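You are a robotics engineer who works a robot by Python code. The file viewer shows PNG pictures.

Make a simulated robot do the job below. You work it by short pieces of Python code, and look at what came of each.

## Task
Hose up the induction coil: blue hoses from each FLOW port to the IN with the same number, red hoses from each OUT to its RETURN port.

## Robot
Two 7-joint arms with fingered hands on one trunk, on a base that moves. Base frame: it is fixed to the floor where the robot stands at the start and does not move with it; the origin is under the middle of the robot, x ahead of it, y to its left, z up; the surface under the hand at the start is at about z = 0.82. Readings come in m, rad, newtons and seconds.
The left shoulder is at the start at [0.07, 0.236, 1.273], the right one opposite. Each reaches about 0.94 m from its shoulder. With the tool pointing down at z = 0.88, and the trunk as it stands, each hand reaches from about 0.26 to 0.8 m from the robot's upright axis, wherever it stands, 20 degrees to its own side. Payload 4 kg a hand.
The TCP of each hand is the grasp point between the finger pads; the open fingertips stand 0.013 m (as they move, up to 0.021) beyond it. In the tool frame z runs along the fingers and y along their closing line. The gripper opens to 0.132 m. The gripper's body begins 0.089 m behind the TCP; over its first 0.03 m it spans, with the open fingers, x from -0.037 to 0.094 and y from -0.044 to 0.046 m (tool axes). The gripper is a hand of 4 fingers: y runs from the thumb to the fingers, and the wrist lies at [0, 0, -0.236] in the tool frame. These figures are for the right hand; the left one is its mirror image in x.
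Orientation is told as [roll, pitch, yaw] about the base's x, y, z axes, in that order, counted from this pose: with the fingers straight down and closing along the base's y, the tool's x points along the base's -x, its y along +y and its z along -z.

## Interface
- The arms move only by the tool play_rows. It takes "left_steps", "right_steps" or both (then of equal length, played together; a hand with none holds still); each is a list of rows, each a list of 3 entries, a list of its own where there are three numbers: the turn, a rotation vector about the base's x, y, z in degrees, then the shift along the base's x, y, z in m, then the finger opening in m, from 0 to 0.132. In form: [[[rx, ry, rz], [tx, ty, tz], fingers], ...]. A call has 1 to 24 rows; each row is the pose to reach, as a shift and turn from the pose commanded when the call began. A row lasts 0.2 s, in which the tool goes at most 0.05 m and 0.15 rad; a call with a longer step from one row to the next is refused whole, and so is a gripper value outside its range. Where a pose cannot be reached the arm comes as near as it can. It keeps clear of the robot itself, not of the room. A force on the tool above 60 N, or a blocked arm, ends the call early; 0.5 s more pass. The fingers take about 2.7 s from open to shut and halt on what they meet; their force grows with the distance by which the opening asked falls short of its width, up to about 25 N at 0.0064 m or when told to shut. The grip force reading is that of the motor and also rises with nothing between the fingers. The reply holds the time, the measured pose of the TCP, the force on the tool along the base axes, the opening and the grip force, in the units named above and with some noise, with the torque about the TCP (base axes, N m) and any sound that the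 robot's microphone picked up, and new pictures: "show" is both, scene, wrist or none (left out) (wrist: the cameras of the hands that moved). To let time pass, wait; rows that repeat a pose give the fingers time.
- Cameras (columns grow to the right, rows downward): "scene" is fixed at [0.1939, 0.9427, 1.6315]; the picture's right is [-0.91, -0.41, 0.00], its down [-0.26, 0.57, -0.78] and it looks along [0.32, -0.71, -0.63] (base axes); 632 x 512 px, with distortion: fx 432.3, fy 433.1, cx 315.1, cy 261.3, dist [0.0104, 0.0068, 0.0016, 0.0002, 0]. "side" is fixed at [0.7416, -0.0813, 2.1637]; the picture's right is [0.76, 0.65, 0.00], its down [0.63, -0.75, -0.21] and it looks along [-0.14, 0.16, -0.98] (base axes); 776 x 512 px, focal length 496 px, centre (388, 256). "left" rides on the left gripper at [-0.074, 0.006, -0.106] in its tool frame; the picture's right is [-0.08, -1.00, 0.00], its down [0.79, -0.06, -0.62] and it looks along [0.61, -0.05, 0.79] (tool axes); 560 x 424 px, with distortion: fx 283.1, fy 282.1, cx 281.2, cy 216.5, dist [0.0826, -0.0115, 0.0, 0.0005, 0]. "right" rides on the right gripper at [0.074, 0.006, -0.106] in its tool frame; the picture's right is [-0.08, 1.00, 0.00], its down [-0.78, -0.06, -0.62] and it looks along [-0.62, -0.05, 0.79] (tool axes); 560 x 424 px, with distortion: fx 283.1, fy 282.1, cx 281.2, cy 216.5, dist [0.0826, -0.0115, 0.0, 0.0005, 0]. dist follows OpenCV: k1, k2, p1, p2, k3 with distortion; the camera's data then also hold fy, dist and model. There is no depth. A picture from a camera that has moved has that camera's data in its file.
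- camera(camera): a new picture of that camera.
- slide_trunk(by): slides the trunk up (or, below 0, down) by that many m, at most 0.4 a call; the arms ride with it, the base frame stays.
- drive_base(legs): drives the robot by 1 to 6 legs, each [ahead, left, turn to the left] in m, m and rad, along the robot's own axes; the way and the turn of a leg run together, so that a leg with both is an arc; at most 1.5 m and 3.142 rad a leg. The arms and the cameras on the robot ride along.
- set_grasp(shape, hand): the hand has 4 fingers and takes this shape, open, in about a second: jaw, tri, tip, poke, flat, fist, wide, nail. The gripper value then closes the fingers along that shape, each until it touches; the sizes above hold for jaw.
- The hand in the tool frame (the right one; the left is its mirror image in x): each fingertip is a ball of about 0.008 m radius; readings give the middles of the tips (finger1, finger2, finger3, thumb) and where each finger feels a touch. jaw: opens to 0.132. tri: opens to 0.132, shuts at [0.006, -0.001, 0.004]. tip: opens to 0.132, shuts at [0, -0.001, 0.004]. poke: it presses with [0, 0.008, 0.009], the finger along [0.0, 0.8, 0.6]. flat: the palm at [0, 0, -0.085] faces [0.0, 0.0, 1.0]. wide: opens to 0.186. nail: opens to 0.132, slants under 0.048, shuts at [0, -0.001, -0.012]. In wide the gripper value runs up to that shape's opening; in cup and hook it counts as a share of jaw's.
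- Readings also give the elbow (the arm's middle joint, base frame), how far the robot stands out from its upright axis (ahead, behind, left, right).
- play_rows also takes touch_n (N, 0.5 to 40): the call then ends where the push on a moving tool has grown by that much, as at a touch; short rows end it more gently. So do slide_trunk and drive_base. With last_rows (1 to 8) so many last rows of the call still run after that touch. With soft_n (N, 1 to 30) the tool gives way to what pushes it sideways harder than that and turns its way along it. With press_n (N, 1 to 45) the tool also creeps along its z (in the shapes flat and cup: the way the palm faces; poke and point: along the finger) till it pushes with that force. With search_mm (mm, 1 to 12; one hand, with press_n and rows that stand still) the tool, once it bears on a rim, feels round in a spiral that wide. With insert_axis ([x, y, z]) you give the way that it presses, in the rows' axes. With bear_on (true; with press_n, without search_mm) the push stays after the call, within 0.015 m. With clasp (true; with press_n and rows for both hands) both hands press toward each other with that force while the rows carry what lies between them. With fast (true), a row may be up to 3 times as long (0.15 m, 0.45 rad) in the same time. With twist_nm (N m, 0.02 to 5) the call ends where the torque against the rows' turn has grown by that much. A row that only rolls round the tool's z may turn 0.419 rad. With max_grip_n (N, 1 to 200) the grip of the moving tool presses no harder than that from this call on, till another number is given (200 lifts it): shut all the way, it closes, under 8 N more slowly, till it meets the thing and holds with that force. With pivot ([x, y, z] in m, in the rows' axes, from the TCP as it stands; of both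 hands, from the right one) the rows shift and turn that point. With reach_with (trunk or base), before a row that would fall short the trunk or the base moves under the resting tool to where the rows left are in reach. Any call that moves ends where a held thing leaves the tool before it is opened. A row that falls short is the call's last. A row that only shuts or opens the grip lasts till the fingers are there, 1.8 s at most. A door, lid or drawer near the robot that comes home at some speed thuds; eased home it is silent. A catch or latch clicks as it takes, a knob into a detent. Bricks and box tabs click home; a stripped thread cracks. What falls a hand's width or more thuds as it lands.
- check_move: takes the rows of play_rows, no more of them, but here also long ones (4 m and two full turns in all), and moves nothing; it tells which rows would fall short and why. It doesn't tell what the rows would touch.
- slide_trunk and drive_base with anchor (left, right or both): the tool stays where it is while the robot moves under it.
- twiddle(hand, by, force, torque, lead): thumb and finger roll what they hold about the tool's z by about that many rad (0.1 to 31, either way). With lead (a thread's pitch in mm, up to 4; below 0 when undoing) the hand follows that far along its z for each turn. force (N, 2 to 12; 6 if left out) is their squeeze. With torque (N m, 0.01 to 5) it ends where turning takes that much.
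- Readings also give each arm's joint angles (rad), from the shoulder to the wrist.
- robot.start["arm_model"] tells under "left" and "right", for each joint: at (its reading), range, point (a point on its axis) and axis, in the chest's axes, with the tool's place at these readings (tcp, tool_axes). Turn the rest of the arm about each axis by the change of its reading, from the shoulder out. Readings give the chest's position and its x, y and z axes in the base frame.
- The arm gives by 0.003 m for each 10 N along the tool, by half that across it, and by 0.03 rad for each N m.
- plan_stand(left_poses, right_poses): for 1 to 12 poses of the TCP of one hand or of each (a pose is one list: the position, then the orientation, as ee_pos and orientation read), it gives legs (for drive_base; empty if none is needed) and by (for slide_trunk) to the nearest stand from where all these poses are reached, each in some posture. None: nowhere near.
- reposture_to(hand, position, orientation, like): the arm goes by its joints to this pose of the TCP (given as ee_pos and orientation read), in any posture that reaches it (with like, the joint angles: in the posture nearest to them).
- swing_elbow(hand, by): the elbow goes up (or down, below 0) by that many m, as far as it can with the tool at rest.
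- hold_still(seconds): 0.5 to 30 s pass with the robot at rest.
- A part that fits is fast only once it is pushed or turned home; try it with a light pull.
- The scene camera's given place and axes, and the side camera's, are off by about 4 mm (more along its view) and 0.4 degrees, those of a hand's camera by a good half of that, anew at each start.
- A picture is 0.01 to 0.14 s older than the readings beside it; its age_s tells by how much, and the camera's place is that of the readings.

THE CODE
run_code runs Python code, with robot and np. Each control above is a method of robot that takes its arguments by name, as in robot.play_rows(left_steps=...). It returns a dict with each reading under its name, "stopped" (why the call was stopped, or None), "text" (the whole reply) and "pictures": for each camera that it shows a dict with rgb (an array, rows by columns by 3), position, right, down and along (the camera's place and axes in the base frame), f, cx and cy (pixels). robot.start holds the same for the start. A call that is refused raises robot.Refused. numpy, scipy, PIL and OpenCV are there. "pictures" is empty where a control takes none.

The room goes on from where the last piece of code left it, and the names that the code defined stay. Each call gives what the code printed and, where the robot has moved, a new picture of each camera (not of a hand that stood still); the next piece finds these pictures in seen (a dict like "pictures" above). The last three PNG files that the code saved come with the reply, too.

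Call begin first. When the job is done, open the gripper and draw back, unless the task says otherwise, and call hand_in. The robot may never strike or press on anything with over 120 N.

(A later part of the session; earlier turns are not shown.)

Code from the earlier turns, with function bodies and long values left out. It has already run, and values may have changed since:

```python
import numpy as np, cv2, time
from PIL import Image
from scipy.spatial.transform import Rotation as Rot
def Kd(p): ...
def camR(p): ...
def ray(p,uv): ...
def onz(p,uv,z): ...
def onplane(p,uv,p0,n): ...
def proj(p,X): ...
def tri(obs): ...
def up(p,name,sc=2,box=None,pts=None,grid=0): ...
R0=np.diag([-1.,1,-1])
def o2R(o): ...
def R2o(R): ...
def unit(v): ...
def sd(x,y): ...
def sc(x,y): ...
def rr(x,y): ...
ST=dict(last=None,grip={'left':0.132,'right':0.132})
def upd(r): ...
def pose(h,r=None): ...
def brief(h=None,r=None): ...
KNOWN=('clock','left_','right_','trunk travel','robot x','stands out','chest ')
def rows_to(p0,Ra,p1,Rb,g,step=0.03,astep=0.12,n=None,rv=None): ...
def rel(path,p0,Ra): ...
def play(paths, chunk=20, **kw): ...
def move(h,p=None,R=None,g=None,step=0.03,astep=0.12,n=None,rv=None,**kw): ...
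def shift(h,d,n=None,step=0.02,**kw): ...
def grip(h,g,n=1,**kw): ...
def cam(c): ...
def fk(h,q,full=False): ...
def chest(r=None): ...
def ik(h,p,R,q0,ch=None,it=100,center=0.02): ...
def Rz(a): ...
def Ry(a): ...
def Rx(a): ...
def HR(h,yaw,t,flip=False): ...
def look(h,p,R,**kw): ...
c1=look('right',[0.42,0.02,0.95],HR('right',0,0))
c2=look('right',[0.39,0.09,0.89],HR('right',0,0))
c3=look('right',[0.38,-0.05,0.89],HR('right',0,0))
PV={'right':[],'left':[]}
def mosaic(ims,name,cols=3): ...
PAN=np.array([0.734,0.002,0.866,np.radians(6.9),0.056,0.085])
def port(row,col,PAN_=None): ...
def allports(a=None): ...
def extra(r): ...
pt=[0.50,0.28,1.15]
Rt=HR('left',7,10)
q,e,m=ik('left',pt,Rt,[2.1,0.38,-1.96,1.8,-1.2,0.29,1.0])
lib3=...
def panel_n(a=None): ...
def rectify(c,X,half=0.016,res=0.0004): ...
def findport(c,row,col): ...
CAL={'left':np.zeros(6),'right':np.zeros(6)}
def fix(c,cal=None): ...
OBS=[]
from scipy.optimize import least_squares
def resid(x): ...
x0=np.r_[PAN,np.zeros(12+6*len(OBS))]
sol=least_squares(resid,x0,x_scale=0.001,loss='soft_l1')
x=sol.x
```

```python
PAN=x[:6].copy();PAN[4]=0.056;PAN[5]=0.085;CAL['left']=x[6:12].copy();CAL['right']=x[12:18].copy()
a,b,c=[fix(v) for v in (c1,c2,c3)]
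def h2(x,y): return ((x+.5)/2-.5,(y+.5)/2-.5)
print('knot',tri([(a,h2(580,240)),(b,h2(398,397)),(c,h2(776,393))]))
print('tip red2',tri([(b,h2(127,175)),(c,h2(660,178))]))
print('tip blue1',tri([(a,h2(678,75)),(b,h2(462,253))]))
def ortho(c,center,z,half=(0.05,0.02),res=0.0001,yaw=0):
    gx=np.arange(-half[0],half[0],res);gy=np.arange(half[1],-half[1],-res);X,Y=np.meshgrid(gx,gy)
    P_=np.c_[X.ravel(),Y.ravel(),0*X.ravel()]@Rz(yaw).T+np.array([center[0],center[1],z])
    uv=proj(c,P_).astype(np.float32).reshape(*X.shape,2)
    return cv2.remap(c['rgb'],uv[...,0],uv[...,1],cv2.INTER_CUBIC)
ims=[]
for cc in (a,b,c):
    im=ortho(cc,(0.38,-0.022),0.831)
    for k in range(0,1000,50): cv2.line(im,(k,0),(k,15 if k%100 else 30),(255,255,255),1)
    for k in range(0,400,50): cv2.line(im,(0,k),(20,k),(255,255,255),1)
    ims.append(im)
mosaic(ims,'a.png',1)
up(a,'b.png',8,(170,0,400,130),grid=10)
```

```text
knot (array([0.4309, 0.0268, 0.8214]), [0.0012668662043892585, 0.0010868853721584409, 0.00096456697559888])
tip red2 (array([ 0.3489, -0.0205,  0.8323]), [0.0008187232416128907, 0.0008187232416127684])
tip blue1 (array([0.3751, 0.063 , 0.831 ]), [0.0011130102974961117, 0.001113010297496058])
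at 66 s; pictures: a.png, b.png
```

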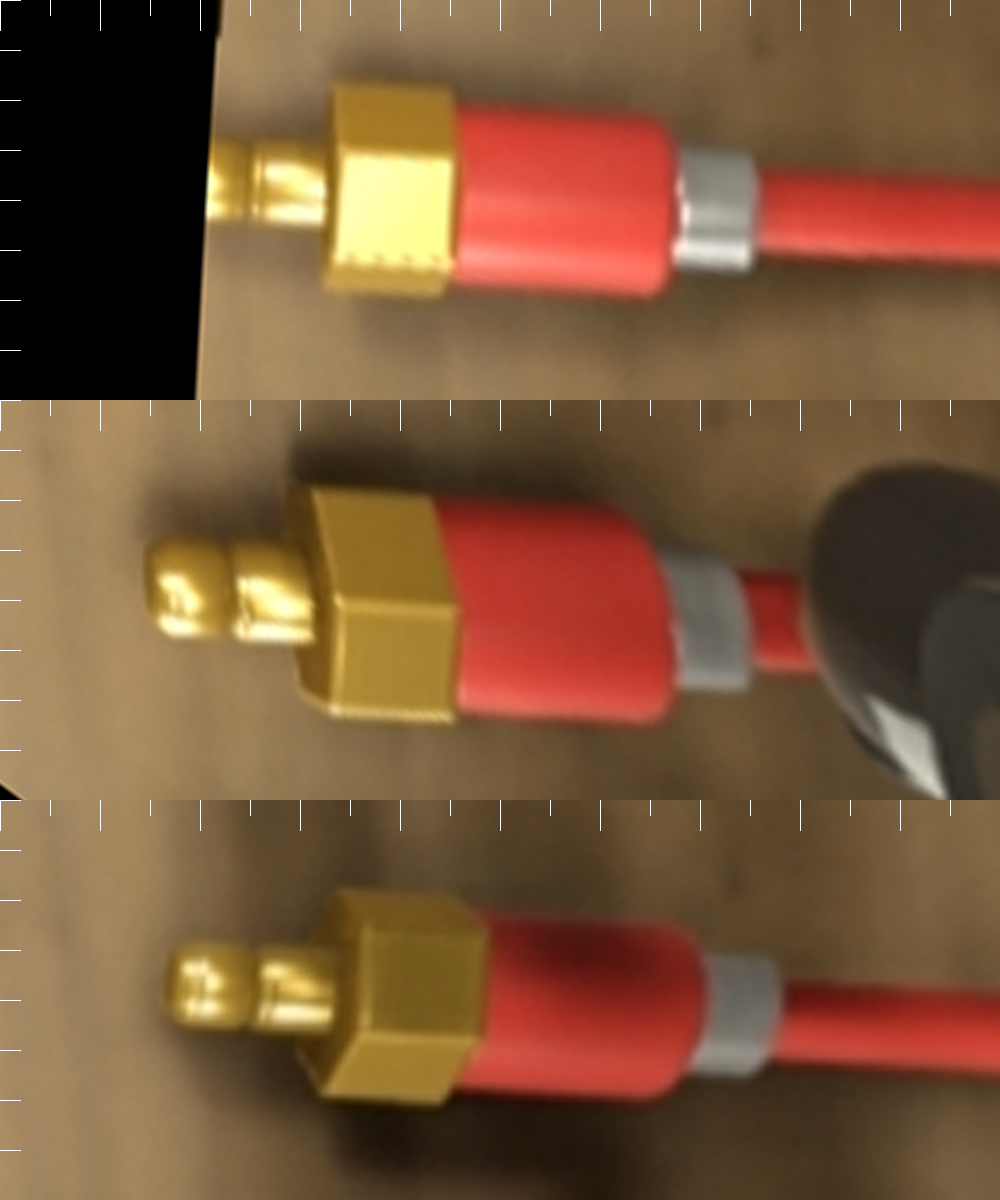

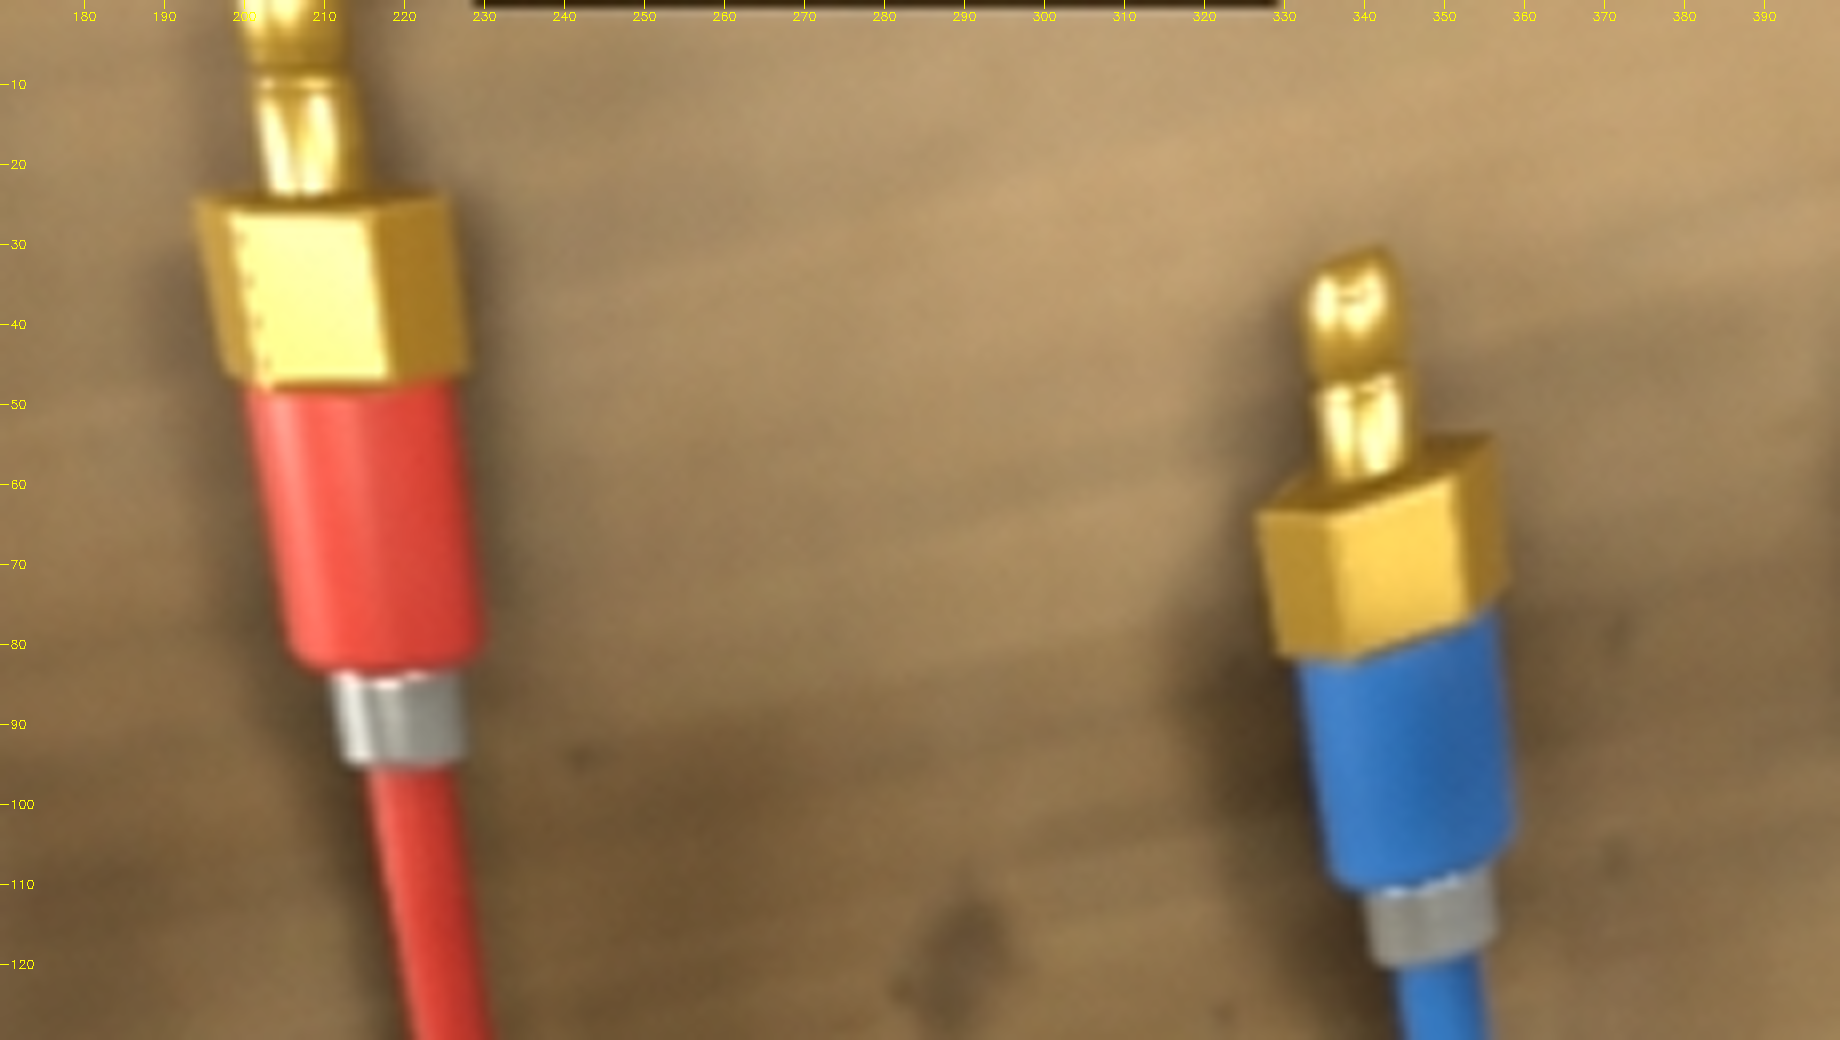

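```python
lib4=r'''
from scipy.optimize import minimize
ZT=0.8215; ZA=ZT+0.009
def axis_of(yaw,pitch):  # degrees, nipple direction; pitch>0 nose up
    y,p=np.radians([yaw,pitch]);return np.array([np.cos(y)*np.cos(p),np.sin(y)*np.cos(p),np.sin(p)])
_t=np.linspace(0,2*np.pi,18,endpoint=False)
def _prims(roll):
    def ring(s,r,t=_t): return np.c_[np.full(len(t),s),r*np.cos(t),r*np.sin(t)]
    th=np.radians(roll)+np.arange(6)*np.pi/3
    return [(1,np.vstack([ring(0,.004),ring(.0125,.004),ring(.0148,.0031),ring(.016,.0015)])),
            (1,np.vstack([ring(0,.0103,th),ring(-.012,.0103,th)])),
            (2,np.vstack([ring(-.012,.009),ring(-.0325,.009),ring(-.034,.0078)])),
            (3,np.vstack([ring(-.034,.006),ring(-.042,.006)])),
            (2,np.vstack([ring(-.042,.004),ring(-.052,.004)]))]
def plug_frame(d):
    y=unit(np.cross([0,0,1.],d));return np.c_[d,y,np.cross(d,y)]
def fastproj(c,X):
    if '_R' not in c: c['_R']=camR(c)
    Y=(X-c['position'])@c['_R'];x=Y[:,0]/Y[:,2];y=Y[:,1]/Y[:,2];r2=x*x+y*y
    k=c.get('dist',np.zeros(5));f=1+k[0]*r2+k[1]*r2*r2
    xd=x*f+2*k[2]*x*y+k[3]*(r2+2*x*x);yd=y*f+k[2]*(r2+2*y*y)+2*k[3]*x*y
    return np.c_[c['f']*xd+c['cx'],c.get('fy',c['f'])*yd+c['cy']]
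def plug_polys(c,H,d,roll=0):
    F=plug_frame(d);out=[]
    sc=(c['position']-H)@d
    pr=_prims(roll);mid=[.008,-.006,-.023,-.038,-.047]
    for i in sorted(range(5),key=lambda i:-abs(mid[i]-sc)):
        cl,V_=pr[i];out.append((cl,cv2.convexHull(fastproj(c,H+V_@F.T).astype(np.float32))[:,0]))
    return out
def classmaps(rgb,color):
    f=rgb.astype(np.float32)+2;R,G,B=f[...,0],f[...,1],f[...,2];V=f.max(2)
    sg=lambda x:1/(1+np.exp(-np.clip(x,-30,30)))
    yb=(G-B)/(G+B);rg=(R-G)/(R+G)
    brass=np.maximum(sg((yb-.39)/.035),sg((G-205)/8)*sg((yb-.12)/.03))*sg((.25-rg)/.03)*sg((V-45)/8)
    red=sg((rg-.29)/.04)*sg((V-45)/8);blue=sg(((B-R)/(B+R)-.16)/.05)*sg((V-45)/8)
    sat=(V-f.min(2))/V;grey=sg((.2-sat)/.04)*sg((V-75)/8)
    dark=sg((.25-sat)/.05)*sg((70-V)/8)
    col=red if color=='red' else blue
    M=np.stack([0*V,2*brass-1,2*col-1,(2*grey-1)*0.7],-1)*(1-dark[...,None])
    return M
SS=3
def prep(c,H,d,color,pad=22):
    P_=np.vstack([p for _,p in plug_polys(c,H,d)]);hh,ww=c['rgb'].shape[:2]
    x0,y0=np.maximum(P_.min(0)-pad,0).astype(int);x1,y1=np.minimum(P_.max(0)+pad,[ww,hh]).astype(int)
    im=cv2.resize(np.ascontiguousarray(c['rgb'][y0:y1,x0:x1]),None,fx=SS,fy=SS,interpolation=cv2.INTER_CUBIC)
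    return c,(x0,y0,x1,y1),classmaps(im,color)
def score(pp,H,d,roll=0):
    c,b,M=pp;L=np.zeros(M.shape[:2],np.uint8)
    for cl,p in plug_polys(c,H,d,roll):
        cv2.fillConvexPoly(L,np.round((((p-b[:2])+.5)*SS-.5)*16).astype(np.int32),cl,8,4)
    return sum(M[...,k][L==k].sum() for k in (1,2,3))/SS**2
def overlay(c,H,d,roll=0,sc=4,pad=30,pts=None,size=None):
    pol=plug_polys(c,H,d,roll);P_=np.vstack([p for _,p in pol]);m=(P_.min(0)+P_.max(0))/2
    hw=(P_.max(0)-P_.min(0))/2+pad if size is None else np.array(size)/2
    b=[int(max(0,v)) for v in (*(m-hw),*(m+hw))]
    im=up(c,None,sc,b,pts=pts)
    for cl,p in pol[:]: cv2.polylines(im,[np.round((((p-b[:2])+.5)*sc-.5)*16).astype(np.int32)],True,(0,255,0),1,cv2.LINE_AA,4)
    return im
def nm(f,x0,st,it=2,ev=350):
    x=np.array(x0,float);st=np.array(st,float)
    for k in range(it):
        r=minimize(f,x,method='Nelder-Mead',options=dict(initial_simplex=np.vstack([x,x+np.diag(st*(1 if k%2==0 else -1))]),maxfev=ev,xatol=.02,fatol=.05));x=r.x;st=st*.6
    return x,r.fun
def fit_table(cs,H,yaw,color,z=None,free=False,rad=8):
    z=ZA if z is None else z
    H=np.array([H[0],H[1],z]);pps=[prep(c,H,axis_of(yaw,0),color,pad=22+2*rad) for c in cs]
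    def un(x): return H+np.array([x[0],x[1],x[3] if free else 0])/1000,axis_of(yaw+x[2],x[4] if free else 0)
    f=lambda x:-sum(score(pp,*un(x)) for pp in pps)+((x[3]/4)**2+(x[4]/8)**2 if free else 0)
    cand=sorted([(f([a,b,0,0,0]),a,b) for a in np.arange(-rad,rad+1,4) for b in np.arange(-rad,rad+1,4)])
    _,a,b=cand[0]
    x,v=nm(f,[a,b,0,0,0][:5 if free else 3],[3,3,8,2,4][:5 if free else 3],ev=250)
    Hh,d=un(x)
    return Hh,yaw+x[2],(x[4] if free else 0),-v
'''
open('lib4.py','w').write(lib4); exec(lib4)
t0=time.time();ims=[]
for cs,H,yaw,col in [([a],(0.378,0.12),187,'blue'),([b],(0.378,0.12),187,'blue'),([a,b],(0.378,0.12),187,'blue'),([c],(0.363,-0.02),180,'red')]:
    Hh,y_,p_,v=fit_table(cs,H,yaw,col,free=len(cs)>1);print(Hh,y_,p_,v);ims.append(overlay(cs[-1],Hh,axis_of(y_,p_),pad=12))
print(time.time()-t0)
mosaic(ims,'a.png',4)
for t in (15,25):
  for yaw in (187,140,90):
    q=np.array(ST['last']['left_joint angles']);res=[]
    tgt=yaw-360 if yaw>110 else yaw
    for k in np.linspace(0,1,6):
        q,e,m=ik('left',np.array([0.52,0.14,1.08])*(1-k)+k*np.array([0.40,0.12,0.835]),HR('left',7+(tgt-7)*k,t),q,it=30)
    print(t,yaw,np.round(q,2),round(e,4),round(m,2))
```

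```text
[0.3761 0.1242 0.8305] 192.1086947696898 0 1376.3468017578125
[0.3743 0.1231 0.8305] 191.88927677959595 0 1584.1964111328125
[0.3758 0.1246 0.8279] 190.5713078860738 -5.034605811816238 2805.5045428326393
[ 0.3628 -0.0216  0.8305] 176.3919686736569 0 1602.4566650390625
2.790853500366211
15 187 [ 1.56  0.49 -2.    1.83 -1.18  0.15 -1.7 ] 0.0 0.28
15 140 [ 1.68  0.27 -2.16  1.83 -1.18  0.16 -2.33] 0.0 0.29
15 90 [ 1.48  0.28 -1.91  1.9  -1.47 -0.19  3.  ] 0.067 0.0
25 187 [ 1.56  0.43 -2.04  1.66 -1.2   0.37 -1.81] 0.0 0.26
25 140 [ 1.7   0.1  -2.26  1.65 -1.2   0.39 -2.39] 0.0 0.27
25 90 [ 1.55  0.09 -2.05  1.8  -1.47 -0.08  3.  ] 0.0937 0.0
at 66 s; pictures: a.png
```

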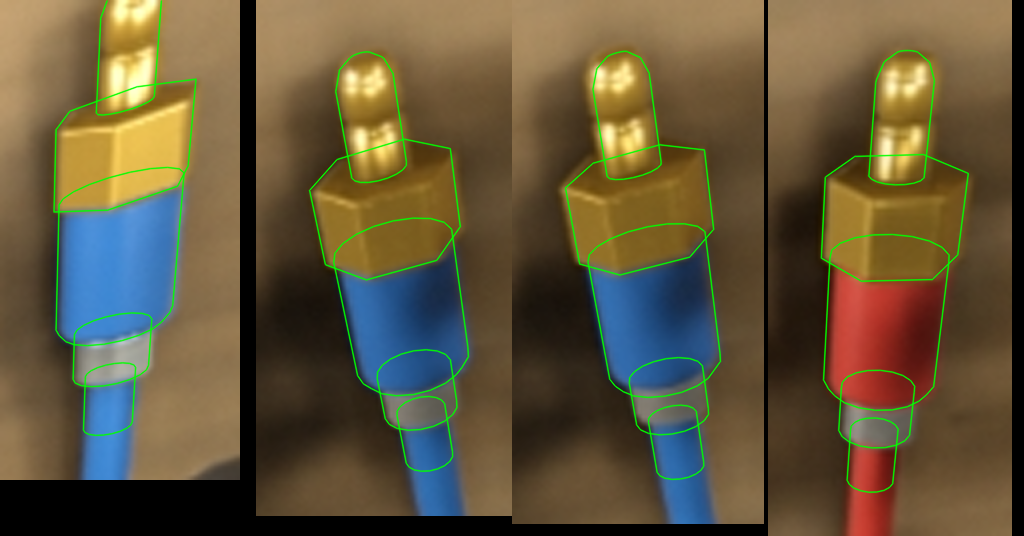

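```python
lib5=r'''
TILT=25; SG=0.026; PIN=np.array([0,-0.0005,0.004])
def HR(h,yaw,t,flip=False):
    R=R0 if (h=='right')!=flip else Rz(180)@R0
    return Rz(yaw)@Ry(-t)@R
YAW={'left':7.,'right':7.}; TL={'left':10.,'right':10.}
def wrapyaw(h,y):
    lo=-255 if h=='left' else -95
    return (y-lo)%360+lo
def path_to(h,wps,g=None,step=0.03,astep=7.):
    # wps: list of (pos,yaw,tilt); yaw unwrapped
    g=ST['grip'][h] if g is None else g
    p,R=pose(h);y,t=YAW[h],TL[h];out=[]
    E=Rot.from_matrix(R@HR(h,y,t).T).as_rotvec()
    for k,(p1,y1,t1) in enumerate(wps):
        p1=np.array(p1,float)
        n=int(max(1,np.ceil(np.linalg.norm(p1-p)/step),np.ceil((np.hypot(y1-y,t1-t)+np.degrees(np.linalg.norm(E)))/astep)))
        for i in range(1,n+1):
            f=i/n;out.append((p+(p1-p)*f,Rot.from_rotvec(E*(1-f)).as_matrix()@HR(h,y+(y1-y)*f,t+(t1-t)*f),g))
        p,y,t=p1,y1,t1;E=np.zeros(3)
    return out
def go(h,*wps,g=None,step=0.03,astep=7.,**kw):
    r=play({h:path_to(h,wps,g,step,astep)},**kw);extra(r)
    p,R=pose(h)
    if not r['stopped']:
        YAW[h],TL[h]=wps[-1][1],wps[-1][2]
        e=np.linalg.norm(p-wps[-1][0]);ea=np.degrees(Rot.from_matrix(R@HR(h,YAW[h],TL[h]).T).magnitude())
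        if e>0.005 or ea>2: print('OFF TARGET',h,round(e,4),round(ea,1),r[h+'_joint angles'])
    else: sync(h,wps[-1][1])
    return r
def sync(h,near=None):
    p,R=pose(h);M=R@HR(h,0,0).T
    y,t,_=Rot.from_matrix(M).as_euler('ZYX',degrees=True);ref=YAW[h] if near is None else (near+YAW[h])/2
    YAW[h]=y+360*round((ref-y)/360);TL[h]=-t
def shot(h,wait=0.5):
    if wait: upd(robot.hold_still(seconds=wait))
    return fix(cam(h))
def tcp_for(h,H,yaw,t=None,s=None,pitch=0):
    t=TILT if t is None else t;s=SG if s is None else s
    return H-axis_of(yaw,pitch)*s-HR(h,yaw,t)@PIN
'''
open('lib5.py','w').write(lib5); exec(lib5)
r=upd(robot.set_grasp(shape='tip',hand='left'));ST['grip']['left']=0.132
H=np.array([0.3752,0.1236,ZA]);yw=wrapyaw('left',192)
pg=tcp_for('left',H,yw)
go('left',([0.44,0.14,1.0],yw,TILT),g=0.045)
go('left',(pg+[0,0,0.035],yw,TILT));brief('left')
c=shot('left');H,y_,_,v=fit_table([c],H,yw,'blue');print(H,y_,v,ST['last']['left_fingertips'])
Image.fromarray(overlay(c,H,axis_of(y_,0),size=(240,200))).save('a.png')
```

```text
left p [0.403, 0.1299, 0.8685] o [ 0.1 25.1 11.6] F [0.9, -0.3, 0.8] T [-0.02, -0.01, -0.01] w 0.0452 gf 0.1 q [ 1.76  0.44 -2.23  1.78 -1.    0.49 -1.64]
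[0.3761 0.1236 0.8305] -168.20650437360638 1476.22021484375 [[-0.0232, 0.1006, -0.011], [0.0002, 0.0299, 0.0053], [0.0232, 0.1019, -0.0118], [-0.001, -0.032, 0.003]]
at 75 s; pictures: scene, left, side, a.png
```

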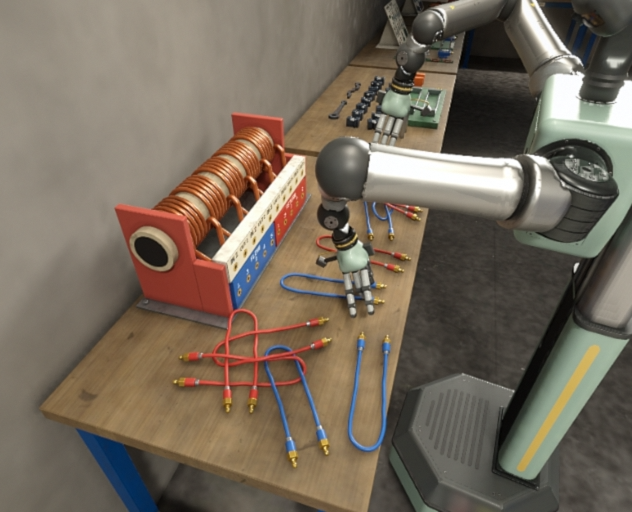

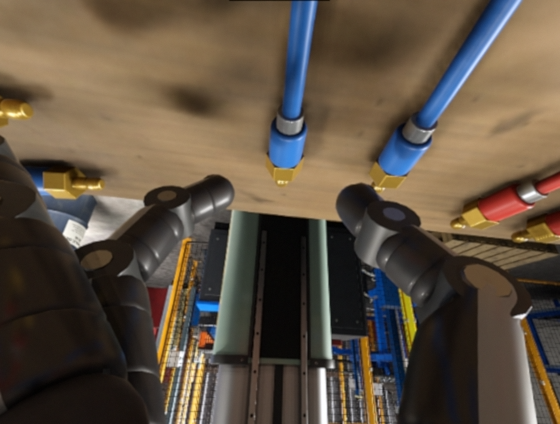

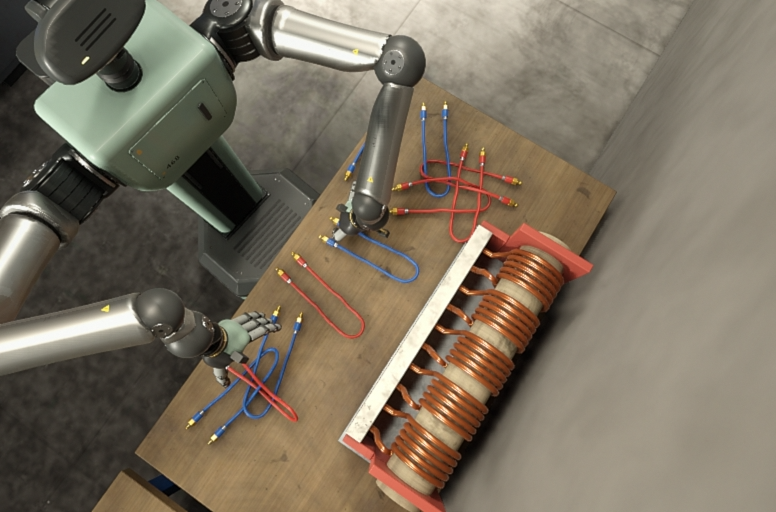

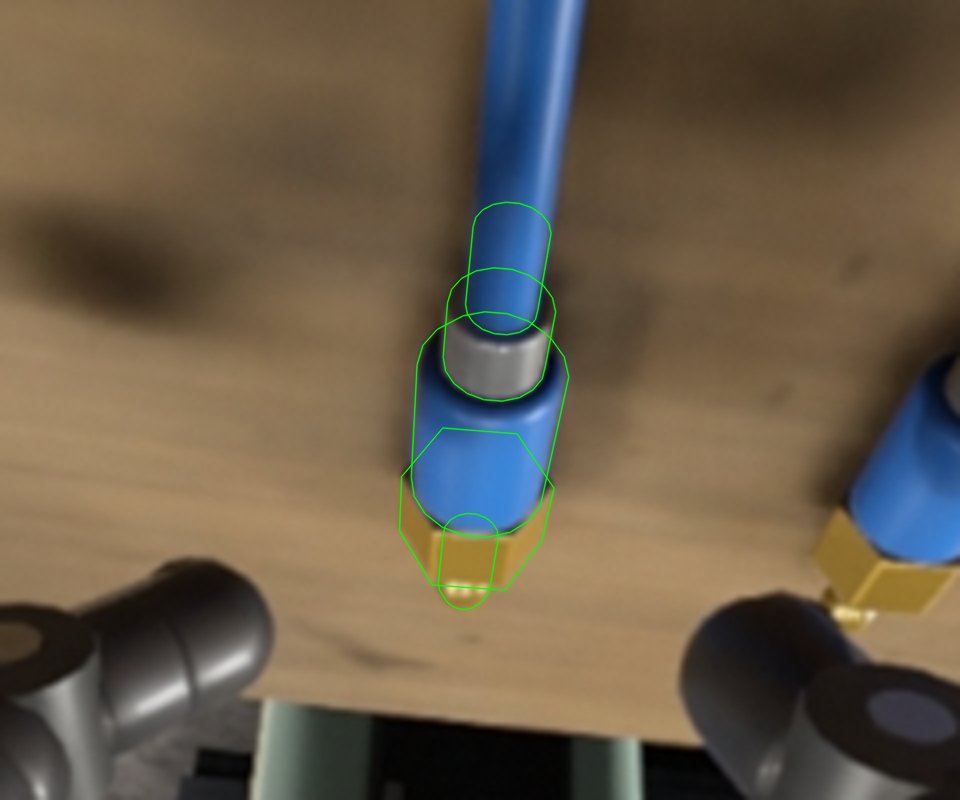

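```python
yw=y_;pg=tcp_for('left',H,yw)
go('left',(pg+[0,0,0.02],yw,TILT),g=0.032)
go('left',(pg+[0,0,0.006],yw,TILT),touch_n=3);brief('left')
r=shift('left',[0,0,-0.012],n=12,touch_n=2);brief('left');print(pg)
c=shot('left');brief('left');H2,y2,_,v=fit_table([c],H,yw,'blue');print(H2,y2,v,ST['last']['left_fingertips'])
Image.fromarray(overlay(c,H2,axis_of(y2,0),size=(240,200))).save('a.png')
```

```text
left p [0.4009, 0.1304, 0.8387] o [-0.3 24.5 11.6] F [-0.7, -0.1, 0.7] T [0.02, -0.03, -0.04] w 0.0319 gf 0.1 q [ 1.71  0.43 -2.24  1.75 -0.98  0.45 -1.66]
left p [0.4018, 0.129, 0.8362] o [-0.3 24.5 11.6] F [-0.1, 0.3, 1.0] T [-0.03, 0.0, 0.01] w 0.0321 gf 0.0 q [ 1.7   0.43 -2.24  1.75 -0.98  0.44 -1.66]
STOPPED stopped in row 7 (left hand): the force on the tool changed by as much as was asked; the commanded pose now lies on the row's line, as far along as the tool got
  > stopped in row 7 (left hand): the force on the tool changed by as much as was asked; the commanded pose now lies on the row's line, as far along as the tool got
[0.4032 0.1297 0.8341]
left p [0.4017, 0.1291, 0.8362] o [-0.3 24.5 11.6] F [0.3, 0.5, 0.0] T [0.03, -0.03, 0.0] w 0.032 gf 0.2 q [ 1.7   0.43 -2.24  1.75 -0.98  0.44 -1.66]
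[0.3737 0.1231 0.8305] -168.3272999927315 1401.46826171875 [[-0.0223, 0.103, -0.013], [0.0009, 0.0234, 0.0049], [0.0229, 0.1035, -0.0118], [-0.0001, -0.025, 0.0028]]
at 79 s; pictures: scene, left, side, a.png
```

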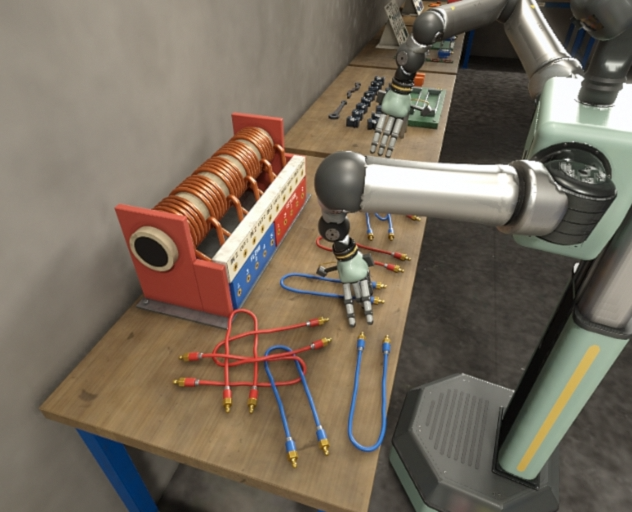

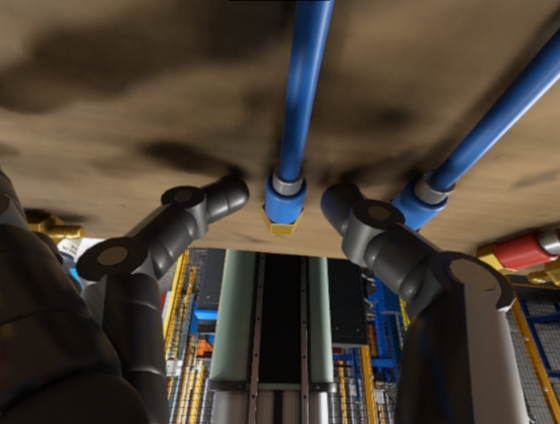

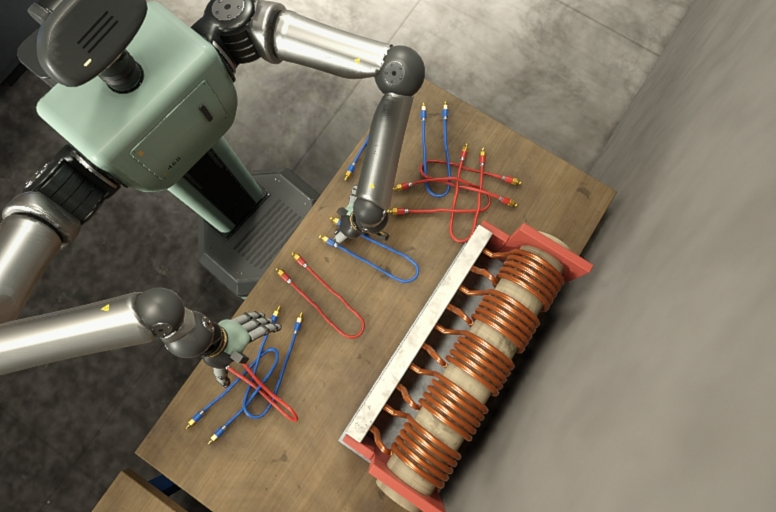

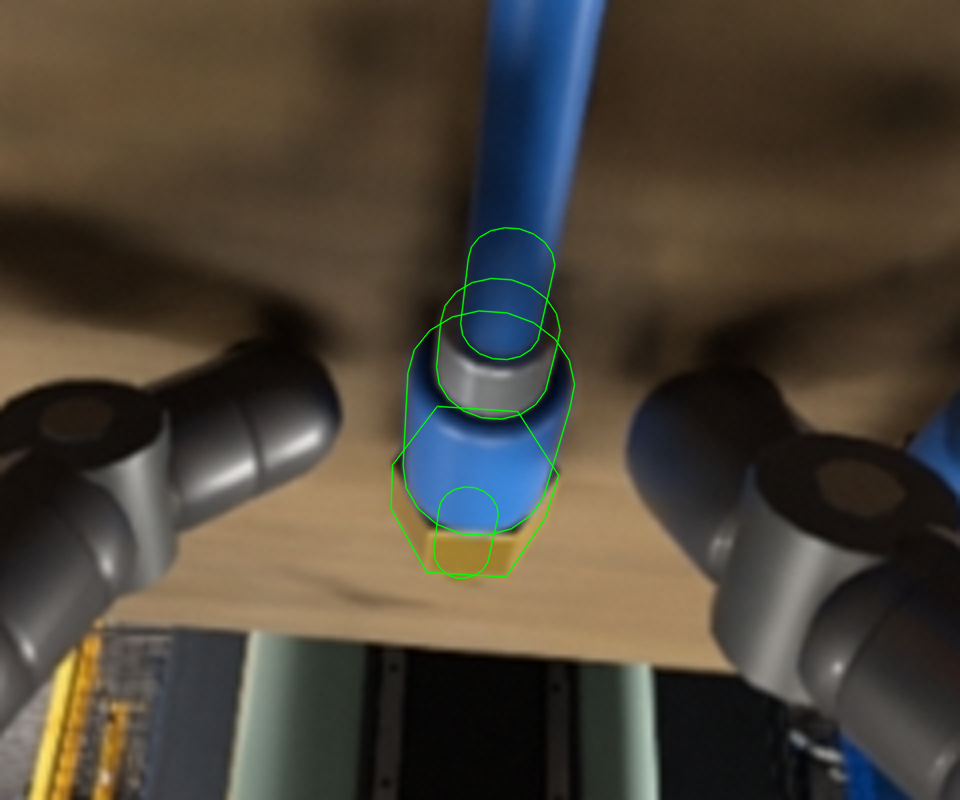

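```python
r=grip('left',0.0,3);brief('left');print(r['left_fingertips'])
ca=shot('left')
shift('left',[0,0,0.04],n=6);cb=shot('left');brief('left');print(ST['last']['left_fingertips'])
lib6=r'''
def pinch(h,r=None):
    r=r or ST['last'];ft=np.array(r[h+'_fingertips']);return (ft[1]+ft[3])/2
INH={}
def inhand_pose(h,x,r=None):
    # x: s(mm), dy(mm), dz(mm), yaw, pitch ; in the frame of a level plug held at TILT
    p,R=pose(h,r);F=R@HR(h,0,TILT).T
    d=F@axis_of(x[3],x[4]);P_=p+R@PIN+F@np.array([0,x[1],x[2]])/1000
    return P_+d*x[0]/1000,d
def fit_hand(h,c,color,x0=None,others=(),prior=True,roll=0):
    x0=np.array([SG*1000,0,0,0,0.]) if x0 is None else np.array(x0,float)
    r=c['r'];H,d=inhand_pose(h,x0,r);pps=[prep(k,H,d,color,pad=30) for k in (c,)+tuple(others)]
    def f(x):
        H,d=inhand_pose(h,x,r);return -sum(score(pp,H,d,roll) for pp in pps)+prior*(3*((x[2]-x0[2])/1.)**2+1*((x[0]-x0[0])/2)**2)
    cand=sorted([(f(x0+[0,0,0,a,b]),a,b) for a in (-8,0,8) for b in (-24,-16,-8,0,8,16,24)])
    x,v=nm(f,x0+[0,0,0,cand[0][1],cand[0][2]],[2,1.5,1.5,4,4],it=3,ev=250)
    return x,-v
'''
open('lib6.py','w').write(lib6); exec(lib6)
ims=[]
for c in (ca,cb):
    xh,v=fit_hand('left',c,'blue');print(xh,v);ims.append(overlay(c,*inhand_pose('left',xh,c['r']),size=(160,160)))
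mosaic(ims,'a.png')
```

```text
left p [0.4011, 0.1274, 0.8379] o [-0.4 24.5 11.6] F [-0.3, 0.1, 7.9] T [0.04, -0.01, 0.04] w 0.0156 gf 24.8 q [ 1.71  0.43 -2.24  1.75 -0.98  0.45 -1.66]
[[-0.0232, 0.0923, -0.0023], [0.0009, 0.0098, 0.0023], [0.0229, 0.0905, -0.0031], [0.0, -0.0126, 0.0019]]
left p [0.4023, 0.1295, 0.8636] o [-0.3 24.5 11.6] F [-1.0, 0.2, 0.1] T [-0.04, 0.01, 0.01] w 0.0 gf 24.8 q [ 1.76  0.45 -2.21  1.79 -1.01  0.47 -1.64]
[[-0.0234, 0.1023, -0.0119], [-0.0003, 0.0041, 0.0053], [0.0235, 0.1026, -0.0115], [-0.001, -0.0081, 0.003]]
[ 29.3644   2.3926  -0.4604  10.0217 -31.0942] 177.25797400053486
[25.8329  0.2366 -0.4348  0.7284  5.7906] -399.02838453895515
at 83 s; pictures: scene, left, side, a.png
```

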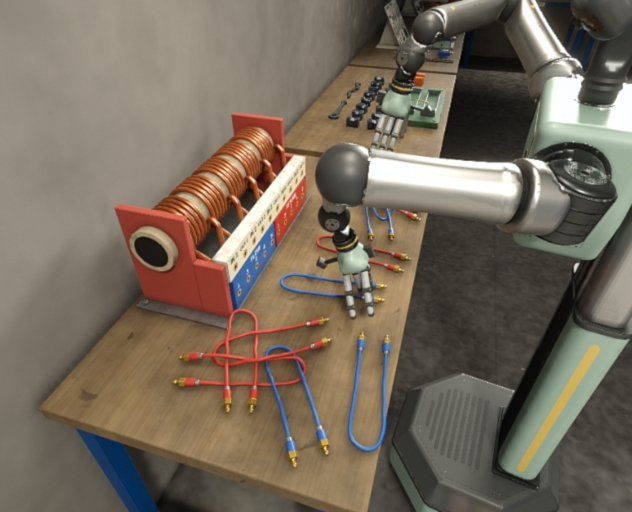

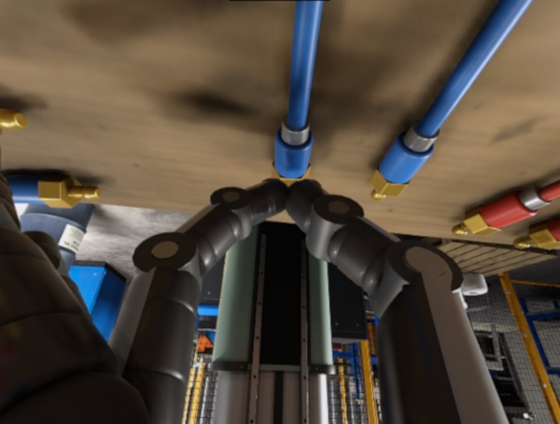

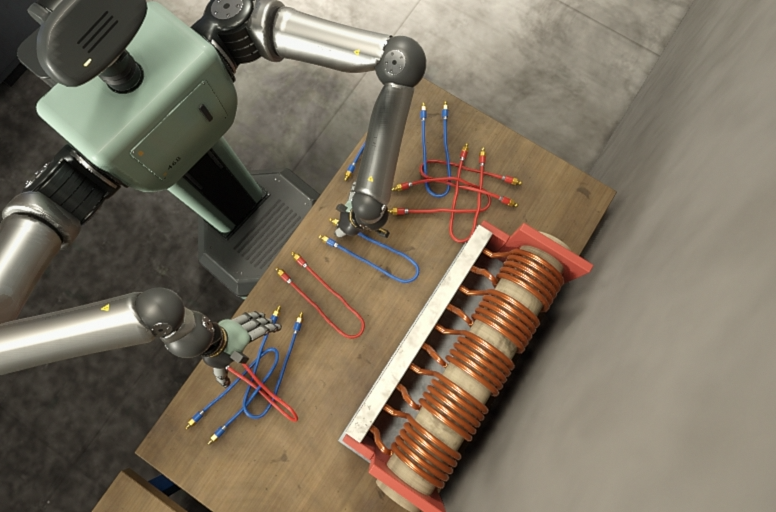

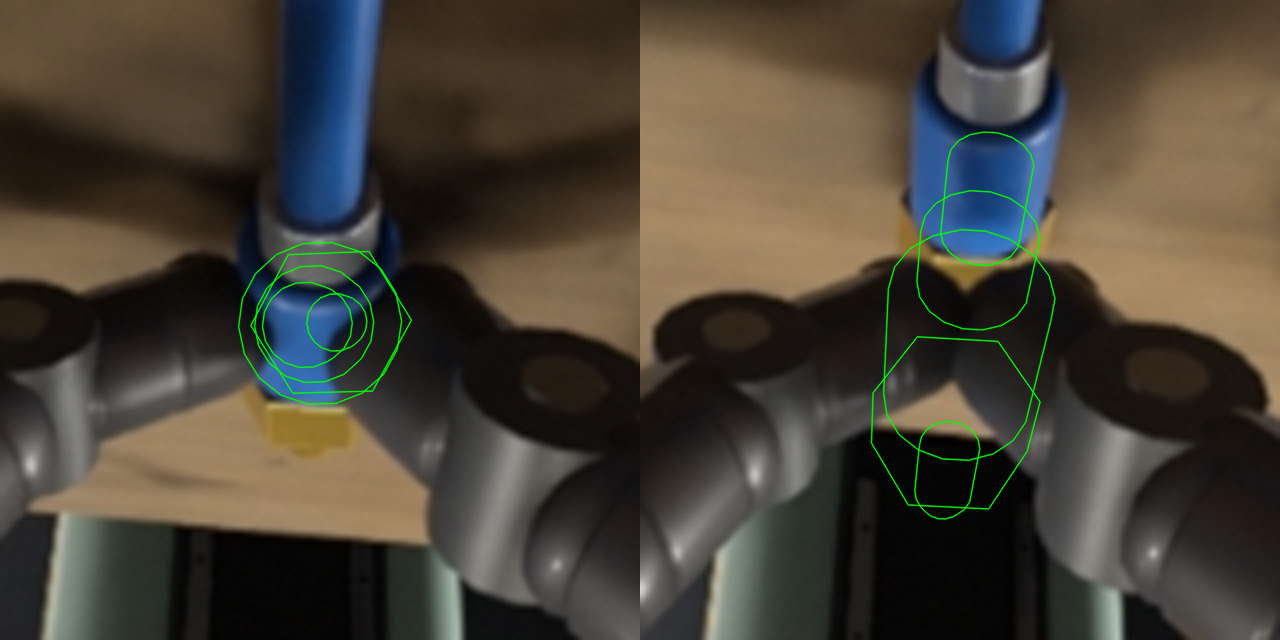

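```python
print({k:v for k,v in ca['r'].items() if k.startswith('left')})
print([l for l in ca['r']['text'].split('\n') if 'touch' in l or 'feel' in l])
for g,kw in [(0.032,{}),(0.018,{}),(0.012,{}),(0.032,{}),(0.0,dict(max_grip_n=7))]:
    r=grip('left',g,1,**kw);print(g,r['clock'],r['left_grip_width'],r['left_grip_force'],r['left_fingertips'])
    for k in range(2):
        r=upd(robot.hold_still(seconds=0.5));print('   ',r['clock'],r['left_grip_width'],r['left_grip_force'],r['left_fingertips'])
r=grip('left',0.032)
```

```text
{'left_ee_pos': [0.4011, 0.1274, 0.838], 'left_orientation': [-0.007, 0.428, 0.203], 'left_force': [-0.9, 0.7, 8.1], 'left_mean force': [0.08, -0.05, 8.06], 'left_torque': [0.02, 0.0, 0.0], 'left_grip_width': 0.0156, 'left_grip_force': 24.8, 'left_shape': 'tip', 'left_fingertips': [[-0.0226, 0.0845, 0.0002], [0.0009, 0.0098, 0.0023], [0.0232, 0.082, 0.0019], [0.0, -0.0126, 0.0019]], 'left_touch': [None, [-0.0005, 0.0058, 0.0068], None, [-0.0009, -0.0087, 0.0031]], 'left_joint angles': [1.709, 0.429, -2.236, 1.749, -0.981, 0.447, -1.66], 'left_elbow': [0.3928, 0.3582, 1.295]}
['left_touch: [-, [-0.0005, 0.0058, 0.0068], -, [-0.0009, -0.0087, 0.0031]]']
0.032 84.3 0.0315 0.0 [[-0.023, 0.1006, -0.0115], [0.0004, 0.0226, 0.005], [0.0234, 0.1036, -0.0119], [-0.0003, -0.0255, 0.0033]]
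    84.8 0.0317 0.0 [[-0.023, 0.1006, -0.0115], [-0.0001, 0.0241, 0.006], [0.0234, 0.1036, -0.0119], [-0.0003, -0.0255, 0.0033]]
    85.3 0.0317 0.0 [[-0.023, 0.1006, -0.0115], [-0.0001, 0.0241, 0.006], [0.0234, 0.1036, -0.0119], [-0.0003, -0.0255, 0.0033]]
0.018 86.6 0.0186 0.1 [[-0.0223, 0.0991, -0.0087], [0.0, 0.0156, 0.0058], [0.0235, 0.0984, -0.0092], [-0.0004, -0.0183, 0.0034]]
    87.2 0.0182 0.0 [[-0.0223, 0.0991, -0.0087], [0.0005, 0.017, 0.0052], [0.0235, 0.0984, -0.0092], [0.0, -0.0191, 0.0041]]
    87.7 0.0182 0.0 [[-0.0223, 0.0991, -0.0087], [0.0005, 0.017, 0.0052], [0.0235, 0.0984, -0.0092], [0.0, -0.0191, 0.0041]]
0.012 88.6 0.012 0.1 [[-0.0223, 0.0991, -0.0087], [0.0, 0.0122, 0.0042], [0.0235, 0.0984, -0.0092], [-0.0004, -0.0151, 0.0036]]
    89.1 0.0129 0.1 [[-0.0233, 0.0982, -0.0081], [-0.0006, 0.0142, 0.0045], [0.0232, 0.0976, -0.0077], [-0.0004, -0.0151, 0.0036]]
    89.6 0.0129 0.2 [[-0.0231, 0.102, -0.0114], [-0.0006, 0.0142, 0.0045], [0.0233, 0.1026, -0.0119], [-0.0004, -0.0151, 0.0036]]
0.032 90.4 0.033 0.0 [[-0.0231, 0.102, -0.0114], [0.0001, 0.024, 0.0046], [0.0233, 0.1026, -0.0119], [0.0003, -0.0253, 0.0028]]
    90.9 0.033 0.1 [[-0.0231, 0.102, -0.0114], [0.0001, 0.024, 0.0046], [0.0233, 0.1026, -0.0119], [-0.0003, -0.0257, 0.0029]]
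    91.5 0.033 0.0 [[-0.0231, 0.102, -0.0114], [0.0001, 0.024, 0.0046], [0.0233, 0.1026, -0.0119], [-0.0003, -0.0257, 0.0029]]
0.0 93.3 0.0 6.9 [[-0.0235, 0.1026, -0.0125], [0.0004, 0.0062, 0.0067], [0.0233, 0.1034, -0.0124], [0.0003, -0.0088, 0.0038]]
    93.9 0.0 6.7 [[-0.0232, 0.0943, -0.0052], [0.0, 0.0044, 0.0045], [0.0231, 0.0943, -0.0045], [0.0, -0.0088, 0.004]]
    94.4 0.0 7.1 [[-0.0235, 0.0835, 0.0006], [0.0, 0.0044, 0.0045], [0.0228, 0.0845, 0.0006], [0.0, -0.0088, 0.004]]
at 96 s; pictures: scene, left, side
```

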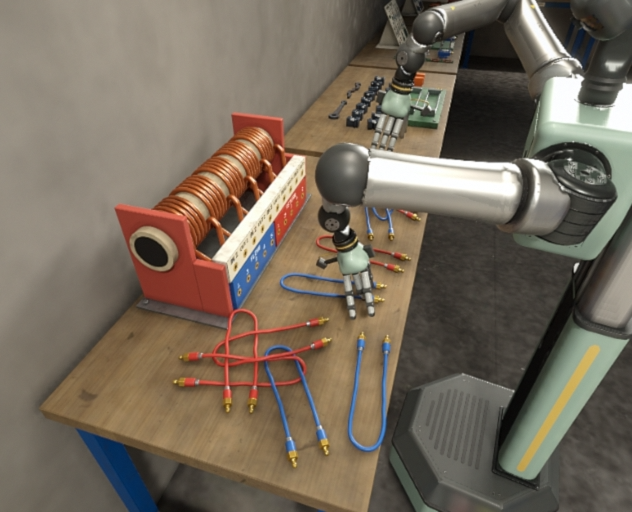

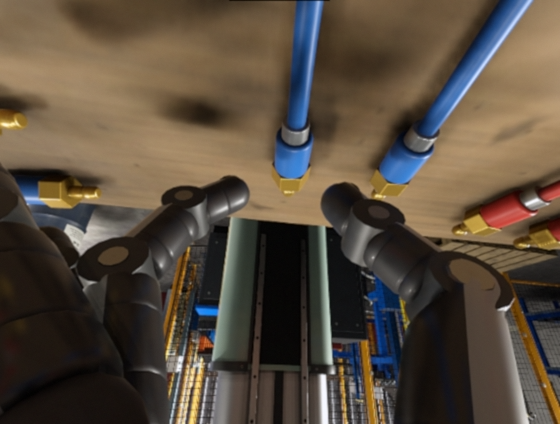

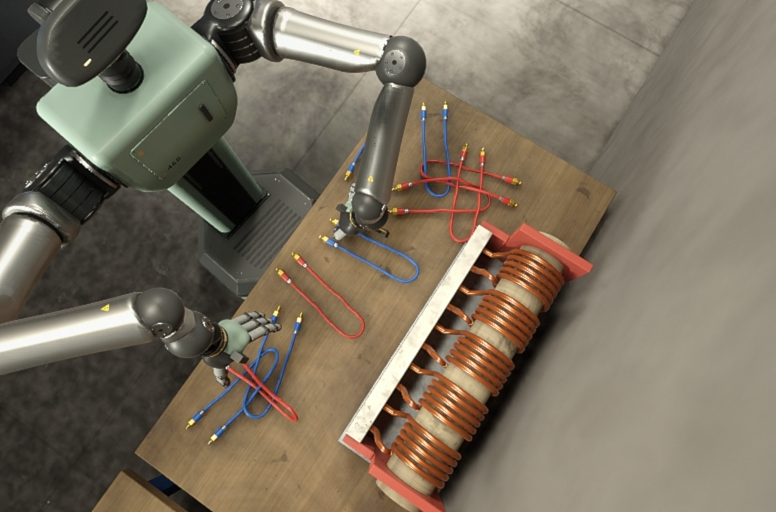

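```python
def ftw(h,r=None):
    r=r or ST['last'];p,R=pose(h,r)
    print(' tips',np.round([p+R@np.array(t) for t in r[h+'_fingertips']],4).tolist())
    if r.get(h+'_touch'): print(' touch',[None if t is None else (np.round(p+R@np.array(t),4).tolist(),np.round(1000*(np.array(t)-f),1).tolist()) for t,f in zip(r[h+'_touch'],r[h+'_fingertips'])])
TILT=15;SG=0.026
pg=tcp_for('left',H,yw)
go('left',(pg+[0,0,0.03],yw,TILT),g=0.032)
c=shot('left');H,yw,_,v=fit_table([c],H,yw,'blue');print(H,yw,v);pg=tcp_for('left',H,yw)
go('left',(pg+[0,0,0.007],yw,TILT),touch_n=3)
r=shift('left',[0,0,-0.014],n=14,touch_n=4);brief('left');ftw('left')
c=shot('left');ftw('left');print(ST['last']['left_mean force'] if 'left_mean force' in ST['last'] else None)
r=grip('left',0.0,1,max_grip_n=8);brief('left');ftw('left')
ca=shot('left');ftw('left')
mosaic([up(k,None,4,(205,120,365,280)) for k in (c,ca)],'a.png')
```

```text
[0.3755 0.1186 0.8305] -167.15169044182704 1551.9344482421875
left p [0.4014, 0.1233, 0.8367] o [ 0.  15.2 13.2] F [0.1, 0.0, 0.0] T [-0.02, -0.01, -0.01] w 0.0318 gf 0.0 q [ 1.72  0.45 -2.21  1.89 -0.97  0.22 -1.53]
STOPPED stopped in row 8 (left hand): the force on the tool changed by as much as was asked; the commanded pose now lies on the row's line, as far along as the tool got
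  > stopped in row 8 (left hand): the force on the tool changed by as much as was asked; the commanded pose now lies on the row's line, as far along as the tool got
 tips [[0.4026, 0.2299, 0.8425], [0.3947, 0.1462, 0.8322], [0.3593, 0.2138, 0.8502], [0.4069, 0.0983, 0.8349]]
 tips [[0.4025, 0.2298, 0.8425], [0.3946, 0.1461, 0.8322], [0.3592, 0.2137, 0.8502], [0.4068, 0.0982, 0.8349]]
[-0.04, -0.02, -0.04]
left p [0.4016, 0.1234, 0.8368] o [-0.1 15.2 13.1] F [-0.6, 0.0, 2.2] T [-0.01, 0.02, 0.02] w 0.0152 gf 7.9 q [ 1.72  0.45 -2.21  1.89 -0.97  0.22 -1.53]
 tips [[0.4042, 0.2082, 0.8285], [0.3983, 0.1359, 0.8336], [0.361, 0.2017, 0.8419], [0.4051, 0.107, 0.8341]]
 touch [None, ([0.3996, 0.1306, 0.8312], [-0.7, -5.4, 2.3]), None, ([0.4043, 0.1121, 0.832], [-0.9, 5.2, 1.9])]
 tips [[0.4041, 0.2097, 0.8293], [0.3968, 0.1374, 0.832], [0.3601, 0.2041, 0.8428], [0.4054, 0.1071, 0.8341]]
 touch [None, ([0.3992, 0.1312, 0.8302], [-1.4, -6.6, 1.5]), None, ([0.4046, 0.1118, 0.8314], [-1.0, 4.8, 2.5])]
at 104 s; pictures: scene, left, side, a.png
```

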